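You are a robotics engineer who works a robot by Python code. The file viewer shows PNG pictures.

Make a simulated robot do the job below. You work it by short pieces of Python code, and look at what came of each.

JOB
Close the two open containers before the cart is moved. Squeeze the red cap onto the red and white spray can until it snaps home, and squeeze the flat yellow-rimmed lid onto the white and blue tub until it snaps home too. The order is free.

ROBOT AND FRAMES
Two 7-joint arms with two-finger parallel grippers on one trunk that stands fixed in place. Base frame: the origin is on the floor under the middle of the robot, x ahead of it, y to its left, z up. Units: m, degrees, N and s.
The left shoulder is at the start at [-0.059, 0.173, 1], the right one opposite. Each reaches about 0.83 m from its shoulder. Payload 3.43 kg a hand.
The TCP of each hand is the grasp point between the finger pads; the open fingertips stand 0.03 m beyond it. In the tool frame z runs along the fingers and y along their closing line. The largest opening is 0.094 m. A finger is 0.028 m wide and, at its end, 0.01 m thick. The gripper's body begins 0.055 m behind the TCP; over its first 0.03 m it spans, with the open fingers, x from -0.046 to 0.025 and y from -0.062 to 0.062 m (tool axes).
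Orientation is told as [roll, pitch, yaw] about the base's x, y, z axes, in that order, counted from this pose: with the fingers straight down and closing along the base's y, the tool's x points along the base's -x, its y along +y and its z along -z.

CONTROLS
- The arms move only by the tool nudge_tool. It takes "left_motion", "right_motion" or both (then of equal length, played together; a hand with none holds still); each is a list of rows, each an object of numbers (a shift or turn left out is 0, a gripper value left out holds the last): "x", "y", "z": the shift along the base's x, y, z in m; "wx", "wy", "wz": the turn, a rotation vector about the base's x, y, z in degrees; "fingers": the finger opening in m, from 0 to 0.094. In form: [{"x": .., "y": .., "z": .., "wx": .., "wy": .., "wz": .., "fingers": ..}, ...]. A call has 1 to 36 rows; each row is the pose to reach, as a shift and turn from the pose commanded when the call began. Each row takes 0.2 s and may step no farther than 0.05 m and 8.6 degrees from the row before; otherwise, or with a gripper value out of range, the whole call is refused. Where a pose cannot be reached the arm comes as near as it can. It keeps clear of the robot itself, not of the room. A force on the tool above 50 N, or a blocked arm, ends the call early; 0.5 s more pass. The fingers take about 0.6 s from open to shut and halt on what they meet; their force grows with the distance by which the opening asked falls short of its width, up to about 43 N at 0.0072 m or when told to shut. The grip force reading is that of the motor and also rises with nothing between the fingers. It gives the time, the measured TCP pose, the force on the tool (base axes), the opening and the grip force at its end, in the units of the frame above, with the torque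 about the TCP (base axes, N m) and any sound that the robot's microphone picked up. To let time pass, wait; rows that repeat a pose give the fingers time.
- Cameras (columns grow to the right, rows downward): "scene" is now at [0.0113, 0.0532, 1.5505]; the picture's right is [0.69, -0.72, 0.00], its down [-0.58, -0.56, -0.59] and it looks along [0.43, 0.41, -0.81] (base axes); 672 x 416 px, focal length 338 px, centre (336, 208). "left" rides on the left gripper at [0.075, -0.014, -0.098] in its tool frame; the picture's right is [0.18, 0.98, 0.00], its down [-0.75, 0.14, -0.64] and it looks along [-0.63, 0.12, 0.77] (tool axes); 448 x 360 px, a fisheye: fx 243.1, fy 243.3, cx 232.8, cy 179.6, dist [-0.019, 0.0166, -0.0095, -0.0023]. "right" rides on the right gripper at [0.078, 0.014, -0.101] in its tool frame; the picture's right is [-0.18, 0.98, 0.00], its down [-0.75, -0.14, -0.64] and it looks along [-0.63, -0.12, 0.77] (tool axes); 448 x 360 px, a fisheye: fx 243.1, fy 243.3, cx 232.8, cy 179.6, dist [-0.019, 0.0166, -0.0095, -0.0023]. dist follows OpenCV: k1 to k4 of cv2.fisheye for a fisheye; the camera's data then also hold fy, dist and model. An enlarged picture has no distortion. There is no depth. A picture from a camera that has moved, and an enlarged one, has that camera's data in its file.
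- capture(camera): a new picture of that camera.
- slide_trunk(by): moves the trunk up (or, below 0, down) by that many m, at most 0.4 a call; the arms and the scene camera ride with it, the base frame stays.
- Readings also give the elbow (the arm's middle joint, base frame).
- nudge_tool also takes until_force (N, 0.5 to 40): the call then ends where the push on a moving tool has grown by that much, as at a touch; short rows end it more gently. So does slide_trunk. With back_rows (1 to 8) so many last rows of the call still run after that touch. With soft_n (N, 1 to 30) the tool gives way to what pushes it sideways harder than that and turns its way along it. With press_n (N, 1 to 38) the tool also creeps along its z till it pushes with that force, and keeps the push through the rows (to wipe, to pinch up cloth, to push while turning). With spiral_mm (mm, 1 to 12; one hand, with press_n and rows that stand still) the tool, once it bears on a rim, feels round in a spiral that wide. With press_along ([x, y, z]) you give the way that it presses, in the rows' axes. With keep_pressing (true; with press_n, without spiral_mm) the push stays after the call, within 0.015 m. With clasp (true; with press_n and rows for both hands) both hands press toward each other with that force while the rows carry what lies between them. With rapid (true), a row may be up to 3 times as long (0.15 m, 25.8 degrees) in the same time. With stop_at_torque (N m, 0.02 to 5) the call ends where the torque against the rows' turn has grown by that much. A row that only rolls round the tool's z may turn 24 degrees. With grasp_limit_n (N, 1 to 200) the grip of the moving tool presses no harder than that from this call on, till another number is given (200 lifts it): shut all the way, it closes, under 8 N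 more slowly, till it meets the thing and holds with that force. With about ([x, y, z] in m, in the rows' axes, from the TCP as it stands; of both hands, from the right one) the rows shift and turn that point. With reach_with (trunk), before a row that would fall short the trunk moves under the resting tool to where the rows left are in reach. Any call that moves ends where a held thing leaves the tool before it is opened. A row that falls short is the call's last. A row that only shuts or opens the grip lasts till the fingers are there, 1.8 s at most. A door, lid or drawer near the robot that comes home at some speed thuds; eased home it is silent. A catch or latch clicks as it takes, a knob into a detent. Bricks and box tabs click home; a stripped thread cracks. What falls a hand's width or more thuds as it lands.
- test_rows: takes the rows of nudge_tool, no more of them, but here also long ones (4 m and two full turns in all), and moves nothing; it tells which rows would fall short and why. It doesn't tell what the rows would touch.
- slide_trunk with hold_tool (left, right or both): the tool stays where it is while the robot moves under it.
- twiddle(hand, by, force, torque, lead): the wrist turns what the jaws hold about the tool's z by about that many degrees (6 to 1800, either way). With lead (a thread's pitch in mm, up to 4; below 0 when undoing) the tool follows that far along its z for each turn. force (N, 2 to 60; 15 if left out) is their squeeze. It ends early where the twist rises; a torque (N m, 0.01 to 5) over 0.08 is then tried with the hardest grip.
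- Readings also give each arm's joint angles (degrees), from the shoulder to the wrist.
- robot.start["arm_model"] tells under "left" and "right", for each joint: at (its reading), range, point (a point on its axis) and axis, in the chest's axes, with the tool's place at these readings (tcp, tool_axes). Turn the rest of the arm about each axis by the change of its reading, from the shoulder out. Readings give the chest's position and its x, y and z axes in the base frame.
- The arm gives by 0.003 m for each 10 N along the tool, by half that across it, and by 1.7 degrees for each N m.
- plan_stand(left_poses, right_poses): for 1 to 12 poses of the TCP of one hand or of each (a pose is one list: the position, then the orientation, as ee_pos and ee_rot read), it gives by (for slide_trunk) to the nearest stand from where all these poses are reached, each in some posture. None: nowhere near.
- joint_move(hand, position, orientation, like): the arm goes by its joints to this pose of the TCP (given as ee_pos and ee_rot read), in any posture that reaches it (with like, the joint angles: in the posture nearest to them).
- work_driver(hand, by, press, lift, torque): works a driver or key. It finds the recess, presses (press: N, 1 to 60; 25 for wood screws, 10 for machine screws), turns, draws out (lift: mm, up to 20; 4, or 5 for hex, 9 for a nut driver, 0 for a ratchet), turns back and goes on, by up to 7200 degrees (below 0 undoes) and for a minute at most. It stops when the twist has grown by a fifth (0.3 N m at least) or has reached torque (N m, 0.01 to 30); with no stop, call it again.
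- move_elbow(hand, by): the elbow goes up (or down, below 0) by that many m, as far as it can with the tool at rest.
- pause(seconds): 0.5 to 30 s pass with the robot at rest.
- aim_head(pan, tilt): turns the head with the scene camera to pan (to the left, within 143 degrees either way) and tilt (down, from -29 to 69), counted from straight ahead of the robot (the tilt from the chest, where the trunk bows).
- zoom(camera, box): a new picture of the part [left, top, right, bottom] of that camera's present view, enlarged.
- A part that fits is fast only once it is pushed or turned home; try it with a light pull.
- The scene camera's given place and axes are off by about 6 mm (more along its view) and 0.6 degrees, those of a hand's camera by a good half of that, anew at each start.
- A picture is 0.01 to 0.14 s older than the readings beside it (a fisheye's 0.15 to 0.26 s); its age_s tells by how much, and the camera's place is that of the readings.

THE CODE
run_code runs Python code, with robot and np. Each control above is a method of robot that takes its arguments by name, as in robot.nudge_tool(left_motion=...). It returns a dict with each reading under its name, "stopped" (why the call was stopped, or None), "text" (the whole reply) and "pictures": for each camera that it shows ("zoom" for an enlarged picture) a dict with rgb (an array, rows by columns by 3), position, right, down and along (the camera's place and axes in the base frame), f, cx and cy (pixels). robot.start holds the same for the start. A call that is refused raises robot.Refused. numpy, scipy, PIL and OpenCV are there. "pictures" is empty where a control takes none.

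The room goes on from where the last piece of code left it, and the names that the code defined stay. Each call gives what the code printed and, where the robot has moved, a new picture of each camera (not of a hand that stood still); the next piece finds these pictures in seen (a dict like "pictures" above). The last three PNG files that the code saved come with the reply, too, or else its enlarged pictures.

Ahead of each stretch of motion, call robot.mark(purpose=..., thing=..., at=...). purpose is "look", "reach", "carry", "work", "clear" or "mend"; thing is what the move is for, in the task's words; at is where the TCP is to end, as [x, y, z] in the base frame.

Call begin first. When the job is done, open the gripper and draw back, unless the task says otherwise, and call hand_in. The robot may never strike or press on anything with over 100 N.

Request:
begin()

```text
The code runs in /workdir/runs/start0.
time_s: 0.0
left_ee_pos: [0.2612, 0.3406, 1.1132]
left_ee_rot: [0.1, 0.1, 0.0]
left_ft_force: [0.7, -0.3, -0.6]
left_torque: [0.01, 0.02, 0.0]
left_finger_gap: 0.0943
left_grasp_force: 0.1
left_joint angles: [12.1, -9.5, 4.2, 92.1, -17.8, 86.0, -9.9]
left_elbow: [-0.0313, 0.2769, 1.305]
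right_ee_pos: [0.2958, 0.028, 1.1027]
right_ee_rot: [0.1, 0.0, 0.0]
right_ft_force: [-0.4, -0.2, -0.3]
right_torque: [-0.01, 0.03, 0.0]
right_finger_gap: 0.0943
right_grasp_force: 0.0
right_joint angles: [-43.4, 18.9, 2.6, 83.4, -20.8, 86.7, 47.3]
right_elbow: [0.087, -0.1841, 1.293]
trunk travel left (down, up): [-0.277, 0.058]
chest position: [-0.0876, 0.0005, 1.0031]
chest axes: [[0.9893, 0.0002, -0.1456], [-0.0002, 1.0, 0.0], [0.1456, 0.0, 0.9893]]
head pan, tilt: [43.9, 53.8]
at 0 s; pictures: scene, right, left
```

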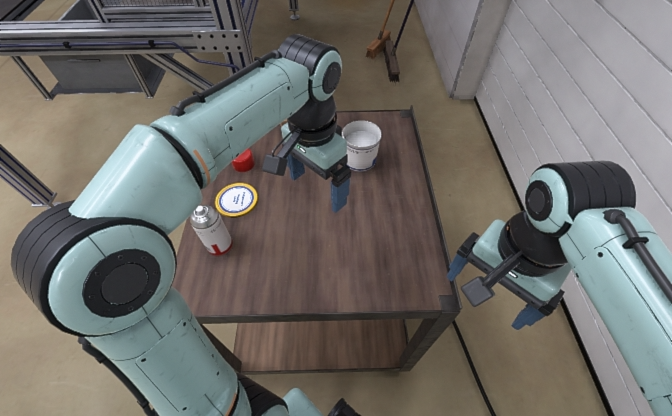

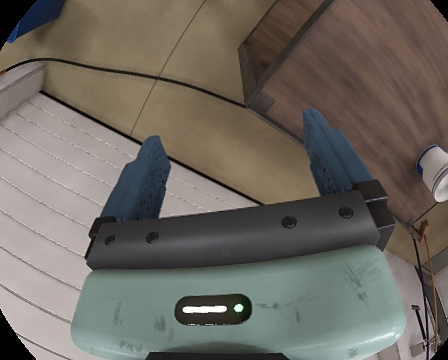

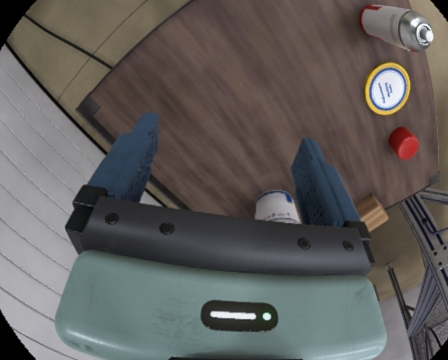

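```python
import pprint
print(robot.start.keys())
for k,p in robot.start['pictures'].items():
    print(k, {a:b for a,b in p.items() if a!='rgb'})
pprint.pprint(robot.start['arm_model'])
z1=robot.zoom(camera='scene',box=[170,130,290,260])
z2=robot.zoom(camera='scene',box=[310,100,410,190])
z3=robot.zoom(camera='left',box=[340,0,448,180])
for z in (z1,z2,z3):
    print(z['text']); print({a:b for a,b in z['pictures']['zoom'].items() if a!='rgb'}, z['pictures']['zoom']['rgb'].shape)
```

```text
dict_keys(['stopped', 'text', 'time_s', 'left_ee_pos', 'left_ee_rot', 'left_ft_force', 'left_torque', 'left_finger_gap', 'left_grasp_force', 'left_joint angles', 'left_elbow', 'right_ee_pos', 'right_ee_rot', 'right_ft_force', 'right_torque', 'right_finger_gap', 'right_grasp_force', 'right_joint angles', 'right_elbow', 'trunk travel left (down, up)', 'chest position', 'chest axes', 'head pan, tilt', 'pictures', 'arm_model'])
scene {'position': array([0.0113, 0.0532, 1.5505]), 'right': array([ 0.6933, -0.7207,  0.    ]), 'down': array([-0.5818, -0.5597, -0.5901]), 'along': array([ 0.4253,  0.4091, -0.8073]), 'f': 337.6, 'cx': 336.0, 'cy': 208.0, 'age_s': 0.071}
right {'position': array([0.2199, 0.0409, 1.2022]), 'right': array([0.182 , 0.9833, 0.001 ]), 'down': array([ 0.7539, -0.1402,  0.6419]), 'along': array([ 0.6313, -0.1161, -0.7668]), 'f': 243.1, 'cx': 232.8, 'cy': 179.6, 'fy': 243.3, 'dist': array([-0.019 ,  0.0166, -0.0095, -0.0023]), 'model': 'fisheye', 'age_s': 0.21}
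left {'position': array([0.1857, 0.326 , 1.2114]), 'right': array([-1.839e-01,  9.829e-01,  7.000e-04]), 'down': array([0.7534, 0.1406, 0.6425]), 'along': array([ 0.6314,  0.1187, -0.7664]), 'f': 243.1, 'cx': 232.8, 'cy': 179.6, 'fy': 243.3, 'dist': array([-0.019 ,  0.0166, -0.0095, -0.0023]), 'model': 'fisheye', 'age_s': 0.19}
{'left': {'at': [12.12, -9.48, 4.19, 92.09, -17.78, 85.97, -9.91],
          'axis': [[0.0, 0.3429, 0.9394],
                   [-0.21, 0.9184, -0.3353],
                   [0.1611, -0.3057, -0.9384],
                   [-0.1389, 0.9343, -0.3282],
                   [-0.9824, -0.1719, -0.0737],
                   [-0.1705, 0.985, -0.0251],
                   [-0.1457, 0.0, 0.9893]],
          'point': [[0.03, 0.1192, -0.1485],
                    [0.03, 0.1734, 0.0],
                    [0.0144, 0.203, 0.0908],
                    [0.0127, 0.2785, 0.3064],
                    [0.1019, 0.306, 0.3468],
                    [0.3007, 0.3408, 0.3617],
                    [0.3108, 0.3408, 0.2925]],
          'range': [[-129.0, 129.0],
                    [-84.0, 118.0],
                    [-147.0, 147.0],
                    [2.0, 147.0],
                    [-164.0, 164.0],
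                    [-115.0, 115.0],
                    [-172.0, 172.0]],
          'slides': [False, False, False, False, False, False, False],
          'tcp': [0.3305, 0.3408, 0.1589],
          'tool_axes': [[-0.9893, -0.0002, -0.1457],
                        [-0.0002, 1.0, 0.0],
                        [0.1457, 0.0, -0.9893]]},
 'right': {'at': [-43.4, 18.86, 2.59, 83.38, -20.79, 86.72, 47.27],
           'axis': [[0.0, 0.3429, -0.9394],
                    [-0.687, 0.6826, 0.2492],
                    [0.2349, -0.1158, 0.9651],
                    [-0.7174, 0.6492, 0.2526],
                    [0.6785, 0.7334, 0.0423],
                    [-0.7267, 0.6786, -0.107],
                    [0.1458, 0.0001, -0.9893]],
           'point': [[0.03, -0.1192, -0.1485],
                     [0.03, -0.1734, 0.0],
                     [0.0527, -0.1846, 0.0933],
                     [0.129, -0.1841, 0.3087],
                     [0.1992, -0.1214, 0.347],
                     [0.3365, 0.027, 0.3556],
                     [0.3468, 0.027, 0.2863]],
           'range': [[-129.0, 129.0],
                     [-84.0, 118.0],
                     [-147.0, 147.0],
                     [2.0, 147.0],
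                     [-164.0, 164.0],
                     [-115.0, 115.0],
                     [-172.0, 172.0]],
           'slides': [False, False, False, False, False, False, False],
           'tcp': [0.3664, 0.027, 0.1528],
           'tool_axes': [[-0.9893, 0.0, -0.1458],
                         [0.0, 1.0, 0.0001],
                         [0.1458, 0.0001, -0.9893]]}}
3.20 times; it has an f, cx and cy of its own
{'position': array([0.0113, 0.0532, 1.5505]), 'right': array([ 0.6933, -0.7207,  0.    ]), 'down': array([-0.5818, -0.5597, -0.5901]), 'along': array([ 0.4253,  0.4091, -0.8073]), 'f': 1080.4, 'cx': 675.2, 'cy': 249.6, 'age_s': 0.071} (416, 672, 3)
4.62 times; it has an f, cx and cy of its own
{'position': array([0.0113, 0.0532, 1.5505]), 'right': array([ 0.6933, -0.7207,  0.    ]), 'down': array([-0.5818, -0.5597, -0.5901]), 'along': array([ 0.4253,  0.4091, -0.8073]), 'f': 1560.6, 'cx': 225.1, 'cy': 499.2, 'age_s': 0.071} (416, 672, 3)
0.86 times; it has an f, cx and cy of its own
{'position': array([0.1857, 0.326 , 1.2114]), 'right': array([-1.839e-01,  9.829e-01,  7.000e-04]), 'down': array([0.7534, 0.1406, 0.6425]), 'along': array([ 0.6314,  0.1187, -0.7664]), 'f': 208.7, 'cx': 0.2, 'cy': 447.3, 'age_s': 0.19} (448, 448, 3)
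at 0 s; pictures: 002_zoom.png, 003_zoom.png, 004_zoom.png
```

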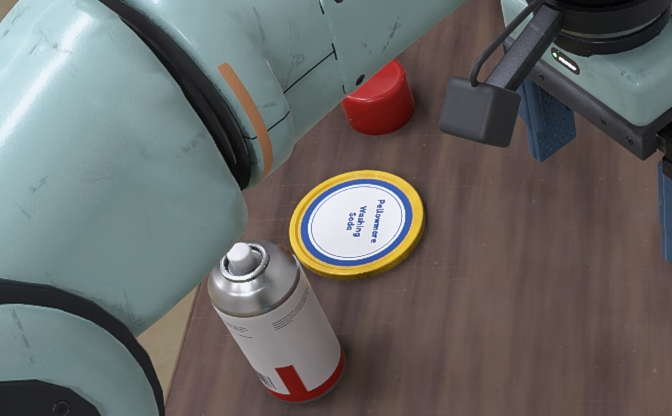

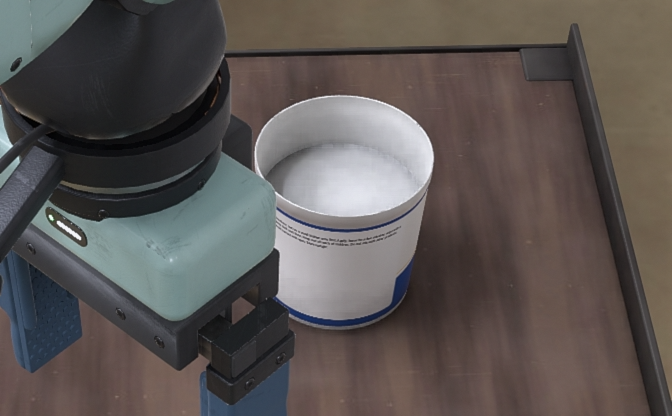

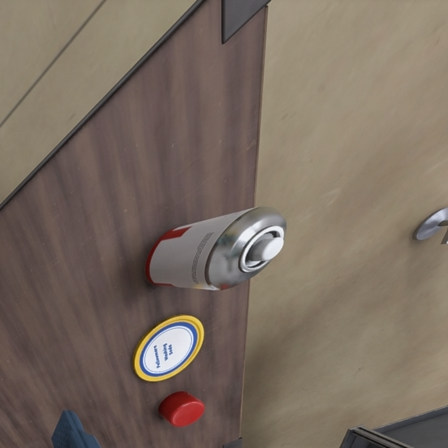

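```python
import cv2
from PIL import Image
from scipy.spatial.transform import Rotation as Rot
from scipy.optimize import least_squares
def ray(p,u,v):
    if p.get('model')=='fisheye':
        K=np.array([[p['f'],0,p['cx']],[0,p['fy'],p['cy']],[0,0,1.]])
        x,y=cv2.fisheye.undistortPoints(np.array([[[u,v]]],float),K,np.array(p['dist'],float))[0,0]
    else:
        x=(u-p['cx'])/p['f']; y=(v-p['cy'])/p.get('fy',p['f'])
    d=x*np.array(p['right'])+y*np.array(p['down'])+np.array(p['along'])
    return np.array(p['position']), d/np.linalg.norm(d)
def proj(p,P):
    P=np.atleast_2d(P)-p['position']
    c=np.stack([P@p['right'],P@p['down'],P@p['along']],1)
    if p.get('model')=='fisheye':
        K=np.array([[p['f'],0,p['cx']],[0,p['fy'],p['cy']],[0,0,1.]])
        return cv2.fisheye.projectPoints(c[None],np.zeros(3),np.zeros(3),K,np.array(p['dist'],float))[0][0]
    return np.stack([p['cx']+p['f']*c[:,0]/c[:,2],p['cy']+p['f']*c[:,1]/c[:,2]],1)
def onz(p,u,v,z):
    o,d=ray(p,u,v); return o+d*(z-o[2])/d[2]
def tri(*obs):
    A=np.zeros((3,3));b=np.zeros(3);R=[]
    for p,u,v in obs:
        o,d=ray(p,u,v);M=np.eye(3)-np.outer(d,d);A+=M;b+=M@o;R.append((o,M))
    X=np.linalg.solve(A,b)
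    return X,[float(np.linalg.norm(M@(X-o))) for o,M in R]
np.set_printoptions(precision=4,suppress=True)
Z1=z1['pictures']['zoom'];Z2=z2['pictures']['zoom'];Z3=z3['pictures']['zoom']
S0=robot.start['pictures']['scene'];L0=robot.start['pictures']['left'];R0=robot.start['pictures']['right']
print('lid',tri((Z1,357,221),(Z3,170,348)))
print('nozzle',tri((Z1,240,251),(Z3,275,247)))
print('cap top',tri((Z1,373,82),(Z3,188,412)))
def zoom(cam,box):
    return robot.zoom(camera=cam,box=[int(round(b)) for b in box])['pictures']['zoom']
Za=zoom('left',[355,55,425,125]);Zb=zoom('left',[375,115,430,170]);Zc=zoom('left',[240,170,400,250])
```

```text
lid (array([0.2317, 0.6449, 0.8122]), [0.001273343746961098, 0.0012733437469610886])
nozzle (array([0.1204, 0.5777, 0.9415]), [0.0015753492778273483, 0.001575349277827311])
cap top (array([0.3351, 0.7567, 0.8277]), [0.0009528386461528343, 0.0009528386461528357])
at 0 s; pictures: 005_zoom.png, 006_zoom.png, 007_zoom.png
```

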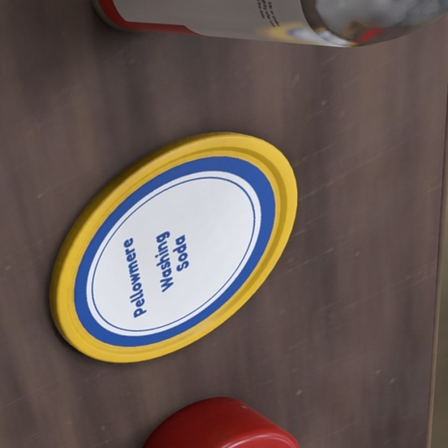

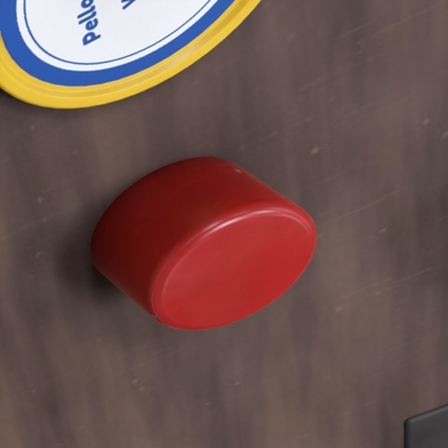

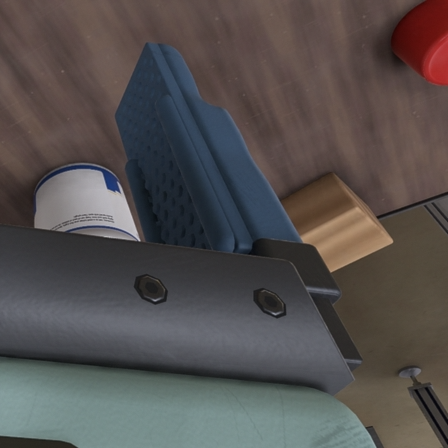

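```python
Zd=zoom('scene',[205,175,270,225]);Ze=zoom('scene',[180,195,245,262]);Zf=zoom('left',[392,5,442,60])
```

```text
at 0 s; pictures: 008_zoom.png, 009_zoom.png, 010_zoom.png
```

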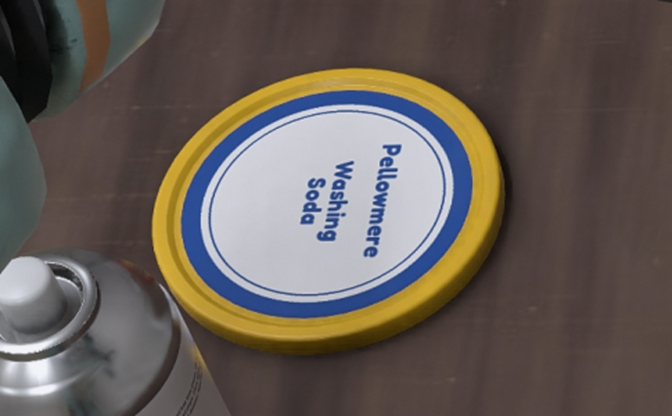

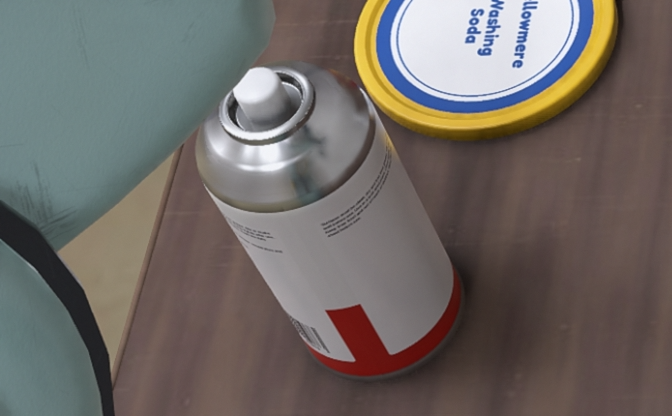

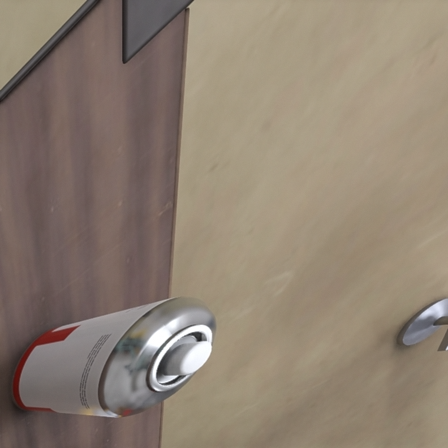

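```python
def hsv(p): return cv2.cvtColor(np.ascontiguousarray(p['rgb']).astype(np.uint8),cv2.COLOR_RGB2HSV).astype(int)
def outer(mask):
    cs,_=cv2.findContours(mask.astype(np.uint8),cv2.RETR_EXTERNAL,cv2.CHAIN_APPROX_NONE)
    return max(cs,key=cv2.contourArea)[:,0,:].astype(float)
def bluem(p):
    h=hsv(p); return (h[...,0]>100)&(h[...,0]<125)&(h[...,1]>90)
def yelm(p):
    h=hsv(p); return (h[...,0]>17)&(h[...,0]<35)&(h[...,1]>130)
def redm(p):
    h=hsv(p); return ((h[...,0]<8)|(h[...,0]>170))&(h[...,1]>130)
def onzs(p,pts,z): return np.array([onz(p,u,v,z) for u,v in pts])
def circ(xy):
    A=np.c_[2*xy,np.ones(len(xy))];s=np.linalg.lstsq(A,(xy**2).sum(1),rcond=None)[0]
    r=np.sqrt(s[2]+s[0]**2+s[1]**2); return s[:2],r,np.std(np.linalg.norm(xy-s[:2],axis=1))
bd=outer(bluem(Zd));ba=outer(bluem(Za))
for z in (0.78,0.79,0.80,0.81,0.82):
    print(z,circ(onzs(Zd,bd,z)[:,:2]),circ(onzs(Za,ba,z)[:,:2]))
yd=outer(yelm(Zd));ya=outer(yelm(Za))
for z in (0.80,0.81):
    for p,b,y in ((Zd,bd,yd),(Za,ba,ya)):
        c=circ(onzs(p,b,z)[:,:2])[0]
        q=onzs(p,y,z)[:,:2]-c
        a=np.degrees(np.arctan2(q[:,1],q[:,0]));r=np.linalg.norm(q,axis=1)
        print(z,[round(1000*np.median(r[(a>=k)&(a<k+20)]),1) for k in range(-180,180,20)])
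```

```text
0.78 (array([0.2412, 0.6726]), np.float64(0.04928335845844655), np.float64(0.00015080515886999084)) (array([0.2413, 0.6673]), np.float64(0.04941821429539284), np.float64(0.00018113904134635435))
0.79 (array([0.2382, 0.6645]), np.float64(0.04864373018513581), np.float64(0.0001488479212467576)) (array([0.24  , 0.6594]), np.float64(0.04827268313415358), np.float64(0.00017694017622473952))
0.8 (array([0.2352, 0.6565]), np.float64(0.04800410191183854), np.float64(0.00014689068362352552)) (array([0.2387, 0.6515]), np.float64(0.04712715197293861), np.float64(0.000172741311103128))
0.81 (array([0.2322, 0.6484]), np.float64(0.04736447363852658), np.float64(0.00014493344600029288)) (array([0.2374, 0.6435]), np.float64(0.04598162081170448), np.float64(0.000168542445981517))
0.82 (array([0.2292, 0.6404]), np.float64(0.046724845365215366), np.float64(0.00014297620837706428)) (array([0.2362, 0.6356]), np.float64(0.044836089650480665), np.float64(0.000164343580859905))
0.8 [np.float64(60.3), np.float64(62.0), np.float64(63.1), np.float64(63.5), np.float64(63.2), np.float64(61.7), np.float64(59.9), np.float64(58.3), np.float64(58.3), np.float64(58.5), np.float64(58.7), np.float64(58.8), np.float64(58.7), np.float64(58.6), np.float64(58.4), np.float64(58.2), np.float64(58.2), np.float64(58.3)]
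0.8 [np.float64(57.3), np.float64(59.1), np.float64(60.6), np.float64(61.5), np.float64(61.8), np.float64(61.0), np.float64(59.8), np.float64(57.7), np.float64(57.6), np.float64(57.7), np.float64(58.0), np.float64(58.2), np.float64(58.3), np.float64(58.1), np.float64(58.0), np.float64(57.6), np.float64(57.4), np.float64(57.2)]
0.81 [np.float64(59.5), np.float64(61.1), np.float64(62.3), np.float64(62.7), np.float64(62.3), np.float64(60.9), np.float64(59.1), np.float64(57.5), np.float64(57.5), np.float64(57.7), np.float64(57.9), np.float64(58.1), np.float64(58.0), np.float64(57.8), np.float64(57.6), np.float64(57.4), np.float64(57.4), np.float64(57.5)]
0.81 [np.float64(55.9), np.float64(57.7), np.float64(59.1), np.float64(60.0), np.float64(60.3), np.float64(59.5), np.float64(58.4), np.float64(56.3), np.float64(56.2), np.float64(56.3), np.float64(56.6), np.float64(56.7), np.float64(56.9), np.float64(56.7), np.float64(56.6), np.float64(56.2), np.float64(56.0), np.float64(55.8)]
at 0 s; pictures: none, as the robot has not moved
```

```python
Zg=zoom('scene',[410,270,490,330]);Zh=zoom('left',[62,78,122,138]);Zi=zoom('right',[230,72,290,132])
```

```text
at 0 s; pictures: 011_zoom.png, 012_zoom.png, 013_zoom.png
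```

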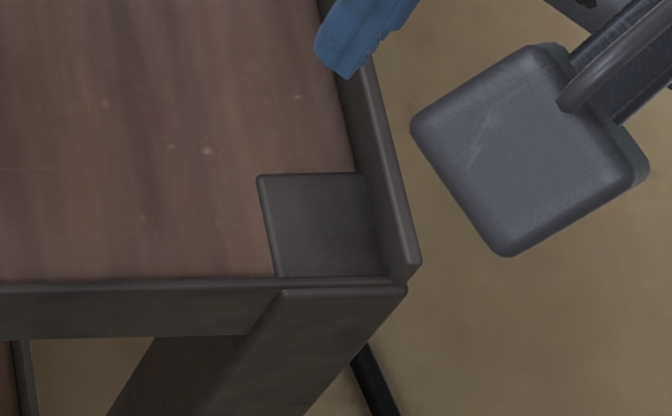

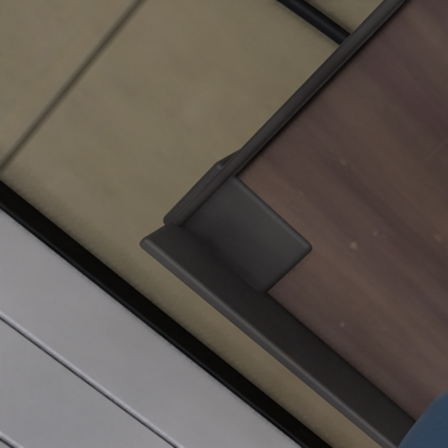

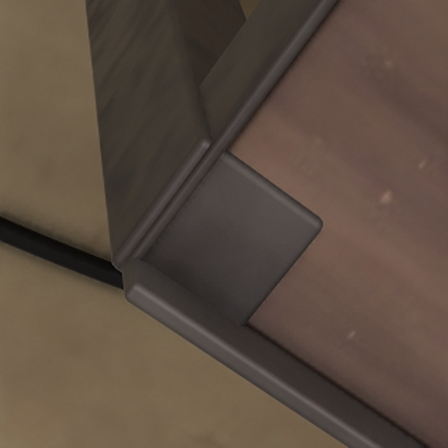

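```python
for a,b,c in (((208,151),(353,245),(386,197)),((298,97),(342,325),(352,335)),((104,104),(418,214),(0,0)),((259,177),(311,247),(322,223))):
    if c!=(0,0):
        print(tri((Zg,*a),(Zh,*b),(Zi,*c)), tri((Zh,*b),(Zi,*c)))
    else: print(tri((Zg,*a),(Zh,*b)))
zt=0.78
for n,px in (('near right',(460,308)),('far right',(410,111)),('near edge',(197,317)),('open edge',(178,250))):
    print(n,onz(S0,*px,zt))
for px in ((267,10),(255,205),(240,438)): print('open edge L',onz(Z3,*px,zt))
rim=[(255,160),(262,135),(290,107),(340,96),(390,104),(420,126),(434,158),(425,187),(400,207),(350,217),(300,207),(268,187)]
base=[(280,308),(300,321),(340,329),(375,323),(400,306)]
for z in (0.86,0.88,0.9): print(z,circ(onzs(Z2,rim,z)[:,:2]))
for z in (0.77,0.78,0.79): print(z,circ(onzs(Z2,base,z)[:,:2]))
Zj=zoom('scene',[335,112,395,175]);Zk=zoom('right',[405,140,448,205]);Zl=zoom('scene',[150,215,230,335])
```

```text
(array([0.3905, 0.1067, 0.7859]), [0.0029624756786925444, 0.0005399995482013399, 0.0026656014267557497]) (array([0.3893, 0.107 , 0.785 ]), [0.001218463459977031, 0.0012184634599771416])
(array([0.4286, 0.0955, 0.7857]), [0.0030124472092827276, 0.0004327774339392757, 0.0026547963190785666]) (array([0.4271, 0.0959, 0.7854]), [0.0011501076881256904, 0.0011501076881257608])
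(array([0.3711, 0.1406, 0.7998]), [0.0047315538789148535, 0.004731553878914734])
(array([0.3948, 0.0892, 0.7855]), [0.0031611529007457935, 0.0005678045021707561, 0.0028187710223822183]) (array([0.3934, 0.0896, 0.7849]), [0.0012687579723408185, 0.001268757972340714])
near right [0.4095 0.0364 0.78  ]
far right [0.9107 0.5509 0.78  ]
near edge [-0.0258  0.4587  0.78  ]
open edge [0.0362 0.6453 0.78  ]
open edge L [-0.0558  0.5468  0.78  ]
open edge L [0.0522 0.6558 0.78  ]
open edge L [0.3956 1.0005 0.78  ]
0.86 (array([0.6306, 0.5401]), np.float64(0.05858761325724787), np.float64(0.0006698179231150574))
0.88 (array([0.6126, 0.5259]), np.float64(0.05689065125124857), np.float64(0.0006504169695129012))
0.9 (array([0.5947, 0.5118]), np.float64(0.055193689245239715), np.float64(0.0006310160159107224))
0.77 (array([0.6154, 0.5267]), np.float64(0.05141067591579272), np.float64(0.00011707727324598797))
0.78 (array([0.6077, 0.5207]), np.float64(0.050751986922626405), np.float64(0.00011557724412047975))
0.79 (array([0.6   , 0.5146]), np.float64(0.050093297929480175), np.float64(0.00011407721499498498))
at 0 s; pictures: 014_zoom.png, 015_zoom.png, 016_zoom.png
```

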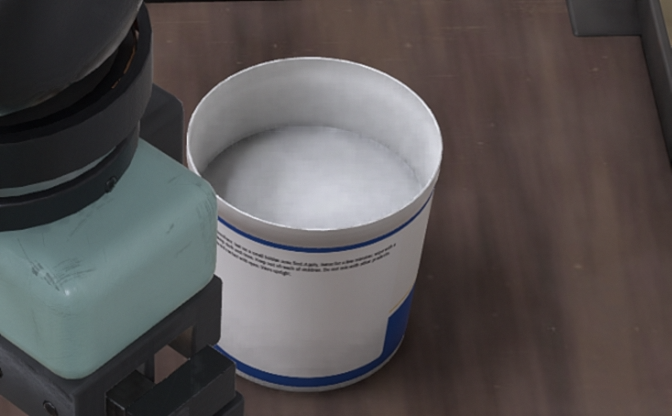

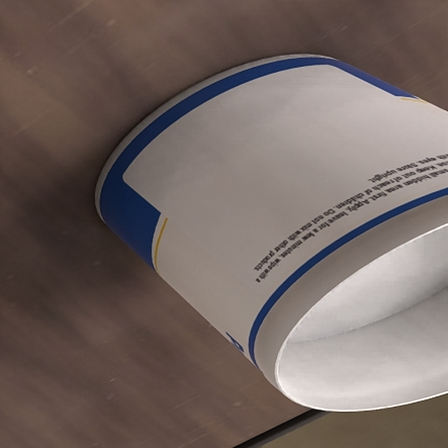

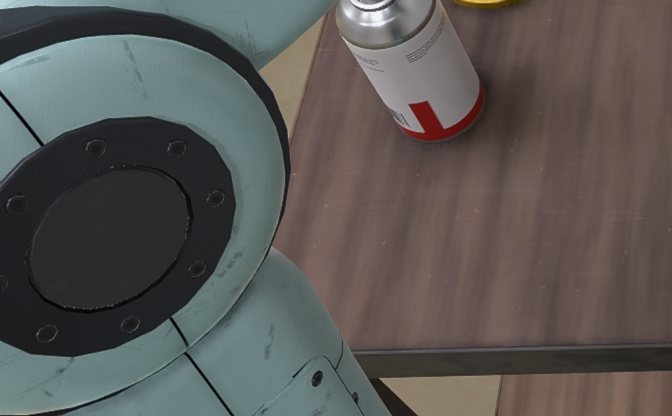

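```python
zt=0.785
capbase=[(91,247),(95,228),(110,205),(130,185),(160,167),(185,158),(205,156),(93,260)]
captop=[(316,235),(313,255),(297,280),(270,303),(240,319),(205,329),(180,329),(160,321),(311,218)]
print('capbase',circ(onzs(Zb,capbase,zt)[:,:2]))
for z in (0.815,0.82,0.825,0.83): print(z,circ(onzs(Zb,captop,z)[:,:2]))
canbase=[(310,355),(335,373),(370,380),(410,371),(440,350),(460,322),(465,295)]
print('canbase',circ(onzs(Ze,canbase,zt)[:,:2]))
sh=[(205,186),(225,203),(265,213),(310,204),(345,184),(368,153),(376,125)]
for z in (0.89,0.90,0.91,0.92): print('shoulder',z,circ(onzs(Ze,sh,z)[:,:2]))
cup=[(219,112),(228,132),(255,144),(285,138),(308,118),(315,97),(305,75),(285,66)]
for z in (0.92,0.93,0.94): print('cup',z,circ(onzs(Ze,cup,z)[:,:2]))
for z in (0.93,0.94,0.95): print('noz',onz(Ze,256,83,z),onz(Zf,198,356,z))
AM=robot.start['arm_model']
def fk(q,hand='left',chest=None):
    m=AM[hand]; cp,ca=chest if chest is not None else CH
    R=np.eye(3);t=np.zeros(3);pts=[]
    for i in range(7):
        a=np.array(m['axis'][i]);a/=np.linalg.norm(a);p=np.array(m['point'][i])
        pts.append(R@p+t)
        Ri=Rot.from_rotvec(a*np.radians(q[i]-m['at'][i])).as_matrix()
        t=R@(p-Ri@p)+t;R=R@Ri
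    tcp=R@np.array(m['tcp'])+t;Rt=R@np.array(m['tool_axes']).T
    C=np.array(ca).T
    return C@tcp+cp,C@Rt,np.array([C@p+cp for p in pts])
CH=(np.array(robot.start['chest position']),np.array(robot.start['chest axes']))
print(fk(robot.start['left_joint angles']))
print(fk(robot.start['right_joint angles'],'right'))
```

```text
capbase (array([0.3387, 0.7568]), np.float64(0.03232126464521779), np.float64(0.00013267555937801387))
0.815 (array([0.3446, 0.7725]), np.float64(0.03237835928713025), np.float64(0.0002151427040589745))
0.82 (array([0.3426, 0.7668]), np.float64(0.031969954149810305), np.float64(0.00021242899689375067))
0.825 (array([0.3406, 0.7612]), np.float64(0.03156154901247227), np.float64(0.00020971528972850062))
0.83 (array([0.3386, 0.7556]), np.float64(0.031153143875147497), np.float64(0.00020700158256326394))
canbase (array([0.1204, 0.5764]), np.float64(0.03374768523628651), np.float64(0.00020286394969424128))
shoulder 0.89 (array([0.1228, 0.5937]), np.float64(0.0334321769864192), np.float64(0.00017607225043870693))
shoulder 0.9 (array([0.1212, 0.5856]), np.float64(0.03292601230834131), np.float64(0.00017340650856985385))
shoulder 0.91 (array([0.1195, 0.5774]), np.float64(0.0324198476302767), np.float64(0.00017074076670096499))
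shoulder 0.92 (array([0.1178, 0.5692]), np.float64(0.031913682952206), np.float64(0.0001680750248320982))
cup 0.92 (array([0.1217, 0.5875]), np.float64(0.017454643174896985), np.float64(0.0003381100081014916))
cup 0.93 (array([0.1199, 0.579 ]), np.float64(0.017177805059524754), np.float64(0.0003327474385836338))
cup 0.94 (array([0.1182, 0.5705]), np.float64(0.016900966944147583), np.float64(0.00032738486906573865))
noz [0.1224 0.5905 0.93  ] [0.1182 0.5856 0.93  ]
noz [0.1206 0.5818 0.94  ] [0.1206 0.5764 0.94  ]
noz [0.1188 0.5732 0.95  ] [0.123  0.5671 0.95  ]
(array([0.2623, 0.3413, 1.1123]), array([[-0.9999, -0.0001, -0.0001],
       [-0.0001,  1.    ,  0.0003],
       [ 0.0001,  0.0003, -0.9999]]), array([[-0.0796,  0.1197,  0.8518],
       [-0.058 ,  0.1739,  0.9987],
       [-0.0602,  0.2035,  1.0908],
       [-0.0306,  0.279 ,  1.3044],
       [ 0.0635,  0.3065,  1.3314],
       [ 0.2624,  0.3412,  1.3173],
       [ 0.2623,  0.3412,  1.2473]]))
(array([0.2971, 0.0278, 1.1006]), array([[-0.9999, -0.0002, -0.0001],
       [-0.0002,  1.    , -0.0004],
       [ 0.0001, -0.0004, -0.9999]]), array([[-0.0795, -0.1187,  0.8518],
       [-0.0579, -0.1729,  0.9987],
       [-0.0218, -0.184 ,  1.0877],
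       [ 0.0851, -0.1834,  1.2897],
       [ 0.1601, -0.1206,  1.3172],
       [ 0.2971,  0.0279,  1.3056],
       [ 0.2972,  0.0278,  1.2355]]))
at 0 s; pictures: none, as the robot has not moved
```

```python
RB=np.diag([-1.,1,-1])
def R_of(rpy): return Rot.from_euler('xyz',rpy,degrees=True).as_matrix()@RB
def rpy_of(R): return Rot.from_matrix(R@RB).as_euler('xyz',degrees=True)
def Rat(az,tilt,roll=0):
    a,t=np.radians([az,tilt])
    z=np.array([np.sin(t)*np.cos(a),np.sin(t)*np.sin(a),-np.cos(t)]);y=np.array([-np.sin(a),np.cos(a),0]);x=np.cross(y,z)
    return np.stack([x,y,z],1)@Rot.from_euler('z',roll,degrees=True).as_matrix()
last=robot.start
def cur(): return np.array(last['left_ee_pos'],float),R_of(last['left_ee_rot'])
CMD=[*cur(),0.094]
from scipy.ndimage import gaussian_filter1d
def path(wps,v=0.035,w=6.5,sm=0.0,start=None,ease=True,n=None):
    """wps: list of (pos,R,fingers); returns list of poses, corners rounded by sm (in rows)"""
    P=[start or tuple(CMD)]
    for p,R,f in wps: P.append((np.array(p,float),P[-1][1] if R is None else R,P[-1][2] if f is None else f))
    D=[];N=40
    for a,b in zip(P[:-1],P[1:]):
        rv=Rot.from_matrix(b[1]@a[1].T).as_rotvec()
        T=max(np.linalg.norm(b[0]-a[0])/v,np.degrees(np.linalg.norm(rv))/w,0.3)
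        k=max(2,int(T*N))
        for s in np.arange(k)/k:
            D.append(np.r_[a[0]+s*(b[0]-a[0]),(Rot.from_rotvec(rv*s)*Rot.from_matrix(a[1])).as_quat(),a[2]+s*(b[2]-a[2])])
    D.append(np.r_[P[-1][0],Rot.from_matrix(P[-1][1]).as_quat(),P[-1][2]])
    D=np.array(D)
    for i in range(1,len(D)):
        if D[i,3:7]@D[i-1,3:7]<0: D[i,3:7]*=-1
    if sm>0:
        m=len(D)-1
        E=np.r_[2*D[0]-D[m:0:-1],D,2*D[-1]-D[-2::-1]]
        D=gaussian_filter1d(E,sm*N,axis=0,mode='nearest')[m:2*m+1]
    T=(len(D)-1)/N
    if n is None: n=int(np.ceil(T))+(2 if ease else 0)
    wt=np.ones(n)
    if ease and n>=4: wt[[0,-1]]=0.33;wt[[1,-2]]=0.7
    s=np.cumsum(wt)/wt.sum()*(len(D)-1)
    out=[]
    for x in s:
        i=min(int(x),len(D)-2);d=D[i]+(x-i)*(D[i+1]-D[i])
        out.append((d[:3],Rot.from_quat(d[3:7]).as_matrix(),float(np.clip(d[7],0,0.094))))
    out[-1]=P[-1]
    return out
def rows_of(poses,start=None):
    p0,R0_,f0=start or CMD
    rows=[];fl=f0
    for p,R,f in poses:
        rv=np.degrees(Rot.from_matrix(R@R0_.T).as_rotvec());d=p-p0
        r=dict(x=float(d[0]),y=float(d[1]),z=float(d[2]),wx=float(rv[0]),wy=float(rv[1]),wz=float(rv[2]))
        if abs(f-fl)>1e-4: r['fingers']=round(float(f),4);fl=f
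        rows.append(r)
    return rows
def show(r):
    for k in r:
        if k in('text','pictures') or k.startswith('right_') or k in('chest axes',): continue
        print(k,r[k],end='; ')
    print()
def go(poses,**kw):
    global last
    r=robot.nudge_tool(left_motion=rows_of(poses),**kw);last=r
    if r['stopped'] or any(k in kw for k in('press_n','soft_n')):
        CMD[0],CMD[1]=cur();CMD[2]=poses[-1][2]
    else: CMD[:]=list(poses[-1])
    show(r);return r
def test(poses): print(len(poses),robot.test_rows(left_motion=rows_of(poses))['text'])
def stand(*ps): return robot.plan_stand(left_poses=[[*map(float,p),*map(float,rpy_of(R))] for p,R in ps])['text']
cap=np.array([0.3387,0.757]);can=np.array([0.1205,0.576])
Rc=Rat(56,36)
pre=np.r_[cap,0.824]-0.085*Rc[:,2]
ps=path([(pre,Rc,None)]);test(ps)
test(path([(pre,Rc,None),(np.r_[cap,0.824],None,None)]))
print(stand((np.r_[cap,0.824],Rc),(np.r_[can,1.0],Rat(62,36)),(np.r_[can,.95],Rat(62,36))))
print(stand((np.r_[cap,0.824],Rat(56,0))))
for az in (20,0,-15,-30,-45):
    print(az,stand((np.array([0.09,0.745,0.79]),Rat(az,90,90))))
print(Rat(0,90,90))
print('copper',onz(Zc,330,175,zt),onz(Zc,280,200,zt))
```

```text
15 every row is in reach
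17 every row is in reach
by: 0.0
by: None
20 by: -0.2
0 by: -0.2
-15 by: None
-30 by: None
-45 by: None
[[-0.  0.  1.]
 [ 1.  0.  0.]
 [-0.  1. -0.]]
copper [0.518  0.7745 0.785 ] [0.5644 0.7416 0.785 ]
at 0 s; pictures: scene
```

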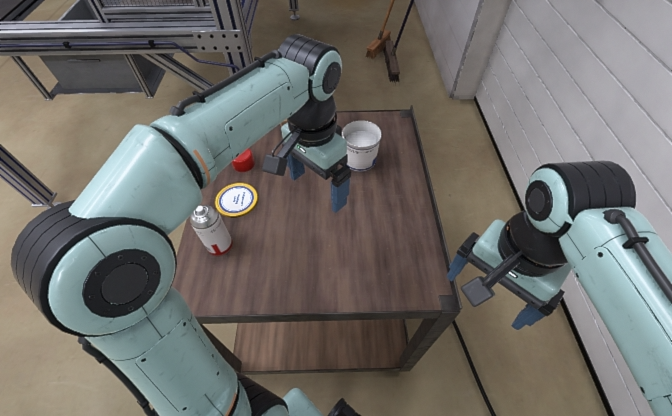

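```python
robot.mark(purpose='reach',thing='red cap',at=[*map(float,cap),0.824])
ps=path([(pre-0.09*Rc[:,2],Rat(54,34),None),(pre,Rc,None)],sm=1.5)
r=go(ps)
```

```text
stopped None; time_s 3.6; left_ee_pos [0.3093, 0.717, 0.8924]; left_ee_rot [-0.1, -36.0, 56.1]; left_ft_force [0.2, 0.4, -0.6]; left_torque [0.01, -0.02, 0.02]; left_finger_gap 0.0943; left_grasp_force 0.0; left_joint angles [41.6, 28.2, -17.6, 73.7, 10.0, 22.0, -7.0]; left_elbow [0.1002, 0.3873, 1.1882]; left joints allow a turn about the tool's z of [210.0, -210.0]; trunk travel left (down, up) [-0.277, 0.058]; chest position [-0.0876, 0.0005, 1.0031]; head pan, tilt [43.9, 53.8];
at 4 s; pictures: scene, left
```

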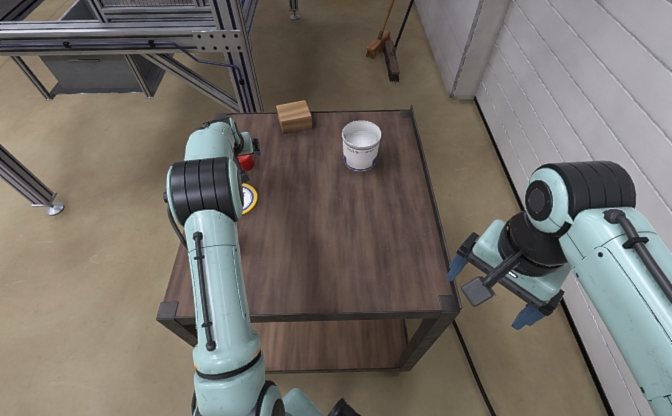

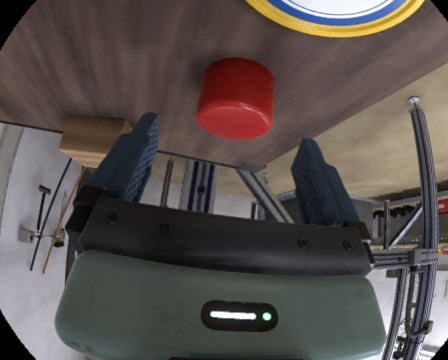

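```python
L1=seen['left'];S1=seen['scene']
print({a:b for a,b in L1.items() if a!='rgb'})
Zm=zoom('left',[185,48,285,148])
def cyl_pts(c,z0,z1,r0,r1,n=180):
    a=np.linspace(0,2*np.pi,n,endpoint=False)
    return np.r_[np.c_[c[0]+r0*np.cos(a),c[1]+r0*np.sin(a),np.full(n,z0)],np.c_[c[0]+r1*np.cos(a),c[1]+r1*np.sin(a),np.full(n,z1)]]
from scipy.spatial import ConvexHull
def sil_res(p,pts3,obs):
    uv=proj(p,pts3);E=ConvexHull(uv).equations
    d=(obs@E[:,:2].T+E[:,2]).max(1)
    return d*((pts3.mean(0)-p['position'])@p['along'])/p['f']*1000
om=outer(redm(Zm))[::4];ob=outer(redm(Zb))[::4]
def f(x):
    P=cyl_pts(x[:2],x[2],x[3],x[4],x[5]);return np.r_[sil_res(Zm,P,om),0.5*sil_res(Zb,P,ob)]
s=least_squares(f,[*cap,0.785,0.829,0.032,0.031],loss='soft_l1',f_scale=0.3,x_scale=0.001);print(s.x,np.std(s.fun))
for z0 in (0.782,0.785,0.788):
    s=least_squares(lambda x:sil_res(Zm,cyl_pts(x[:2],z0,x[2],x[3],x[4]),om),[*cap,0.829,0.032,0.031],loss='soft_l1',f_scale=0.3,x_scale=0.001);print(z0,s.x,np.std(s.fun))
Zn=zoom('scene',[330,112,395,178]);Zo=zoom('scene',[140,270,215,345])
```

```text
{'position': array([0.2546, 0.6109, 0.9266]), 'right': array([-0.898 ,  0.4258, -0.1109]), 'down': array([0.01  , 0.2718, 0.9623]), 'along': array([ 0.4399,  0.863 , -0.2483]), 'f': 243.1, 'cx': 232.8, 'cy': 179.6, 'fy': 243.3, 'dist': array([-0.019 ,  0.0166, -0.0095, -0.0023]), 'model': 'fisheye', 'age_s': 0.213}
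[0.3324 0.7535 0.8016 0.8413 0.0296 0.0288] 2.2111715782042216
0.782 [0.3446 0.7761 0.828  0.0342 0.0335] 0.21173719701031105
0.785 [0.3427 0.7726 0.83   0.0335 0.0328] 0.20724605743045355
0.788 [0.3408 0.7692 0.8321 0.0328 0.0321] 0.20275857597759867
at 4 s; pictures: 029_zoom.png, 030_zoom.png, 031_zoom.png
```

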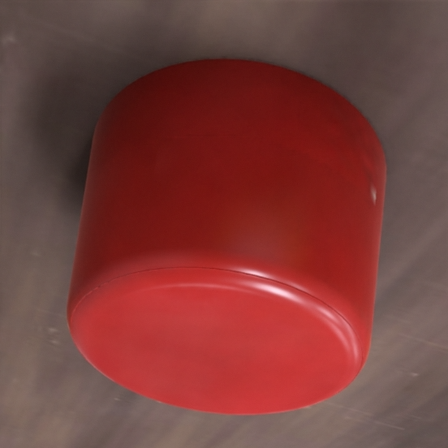

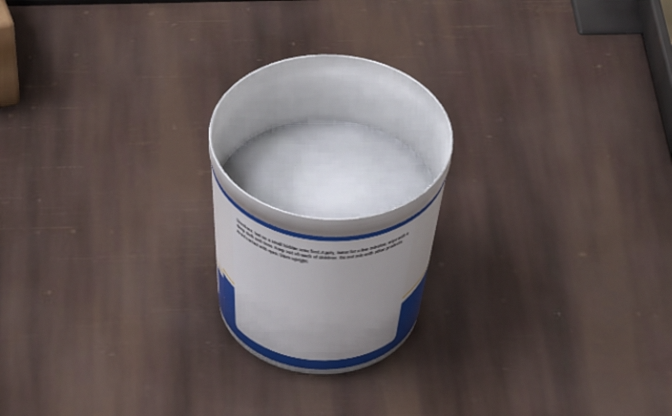

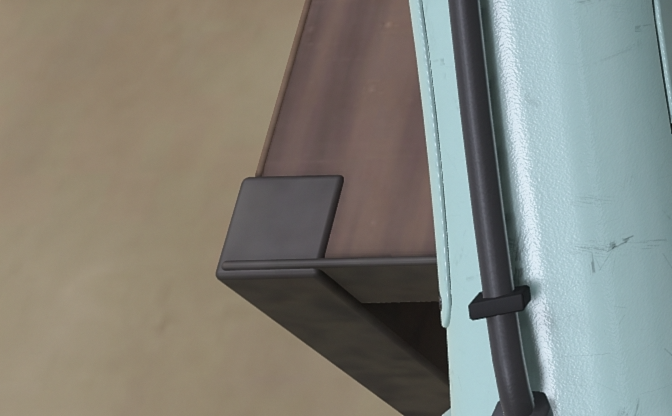

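```python
Zp=zoom('left',[240,0,430,60]);Zq=zoom('left',[230,40,448,185]);Zr=zoom('left',[90,95,350,215])
```

```text
at 4 s; pictures: 032_zoom.png, 033_zoom.png, 034_zoom.png
```

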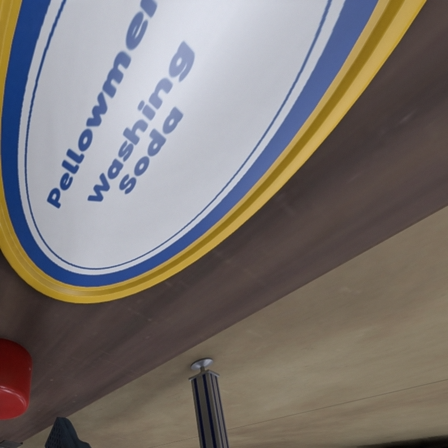

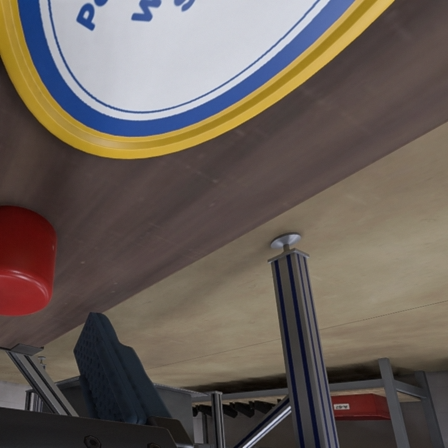

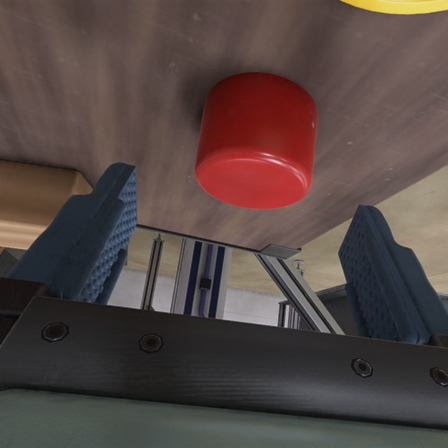

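```python
p,R=cur();T1=(p.copy(),R.copy())
tips=np.array([[0.014,-0.04715,0.03],[-0.014,-0.04715,0.03],[0.014,0.04715,0.03],[-0.014,0.04715,0.03]])
print(proj(Zr,p+tips@R.T))
def whitem(p):
    h=hsv(p); return (h[...,1]<45)&(h[...,2]>140)
def ring_edge(p,c,z,r0,r1,fn,angs=range(0,360,5),sign=1,thr=0):
    """radial search for strongest gradient of fn(image) between r0 and r1 on plane z"""
    from scipy.ndimage import map_coordinates
    I=cv2.GaussianBlur(fn(p['rgb'].astype(np.float32)),(0,0),0.8);out=[]
    for a in np.radians(list(angs)):
        rr=np.linspace(r0,r1,80);uv=proj(p,np.c_[c[0]+rr*np.cos(a),c[1]+rr*np.sin(a),np.full(80,z)])
        if uv.min()<1 or uv[:,0].max()>I.shape[1]-2 or uv[:,1].max()>I.shape[0]-2: continue
        g=sign*gaussian_filter1d(map_coordinates(I,[uv[:,1],uv[:,0]],order=3),1.5,order=1);i=g.argmax()
        if 2<i<77 and g[i]>thr: out.append(uv[i])
    return np.array(out)
yb=lambda I:I[...,0]-I[...,2]
eD=ring_edge(Zd,(0.2372,0.662),0.793,0.0445,0.054,yb);eA=ring_edge(Za,(0.2396,0.657),0.793,0.0445,0.054,yb)
man=[(12,30),(3,100),(2,170),(12,220),(35,265),(70,285),(110,285),(160,262),(220,220),(280,155),(330,85),(375,10)]
c_=circ(onzs(Zp,man,0.793)[:,:2]);print(c_)
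eP=ring_edge(Zp,c_[0],0.793,c_[1]-0.002,c_[1]+0.003,yb)
def draw(p,pts,name,col=(0,255,0),sc=2):
    im=cv2.resize(np.ascontiguousarray(p['rgb']).astype(np.uint8),None,fx=sc,fy=sc,interpolation=cv2.INTER_CUBIC)
    for u,v in pts:
        if abs(u)<5000 and abs(v)<5000: cv2.circle(im,(int(round((u+.5)*sc-.5)),int(round((v+.5)*sc-.5))),1,col,-1)
    Image.fromarray(im).save(name)
draw(Zp,eP,'a.png');draw(Zb,ob,'b.png');draw(Zr,proj(Zr,p+tips@R.T),'c.png')
for z in (0.78,0.785,0.79,0.795): print(z,[circ(onzs(P,e,z)[:,:2]) for P,e in((Zd,eD),(Za,eA),(Zp,eP))])
```

```text
[[133.5832 160.9227]
 [135.2057 223.4654]
 [372.1877 202.4108]
 [347.5503 256.1138]]
(array([0.2401, 0.6695]), np.float64(0.05034089580740627), np.float64(0.0004924460591498837))
0.78 [(array([0.2412, 0.6726]), np.float64(0.04980256598398741), np.float64(0.0001138640764135588)), (array([0.2414, 0.6673]), np.float64(0.05012337631695696), np.float64(6.449786979876904e-05)), (array([0.2389, 0.6752]), np.float64(0.05515775779104738), np.float64(3.7258205846384725e-05))]
0.785 [(array([0.2397, 0.6686]), np.float64(0.04947938255774577), np.float64(0.00011312517909744247)), (array([0.2407, 0.6633]), np.float64(0.04954243778755564), np.float64(6.375032842417988e-05)), (array([0.2394, 0.673 ]), np.float64(0.05327652457852685), np.float64(3.5987462127201164e-05))]
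0.79 [(array([0.2382, 0.6645]), np.float64(0.04915619913149604), np.float64(0.00011238628178132912)), (array([0.2401, 0.6594]), np.float64(0.04896149925815226), np.float64(6.300278704960487e-05)), (array([0.24  , 0.6708]), np.float64(0.05139529136600904), np.float64(3.471671840802408e-05))]
0.795 [(array([0.2367, 0.6605]), np.float64(0.04883301570524943), np.float64(0.00011164738446520998)), (array([0.2394, 0.6554]), np.float64(0.04838056072874905), np.float64(6.225524567502414e-05)), (array([0.2405, 0.6686]), np.float64(0.04951405815348976), np.float64(3.344597468883565e-05))]
at 4 s; pictures: a.png, b.png, c.png
```

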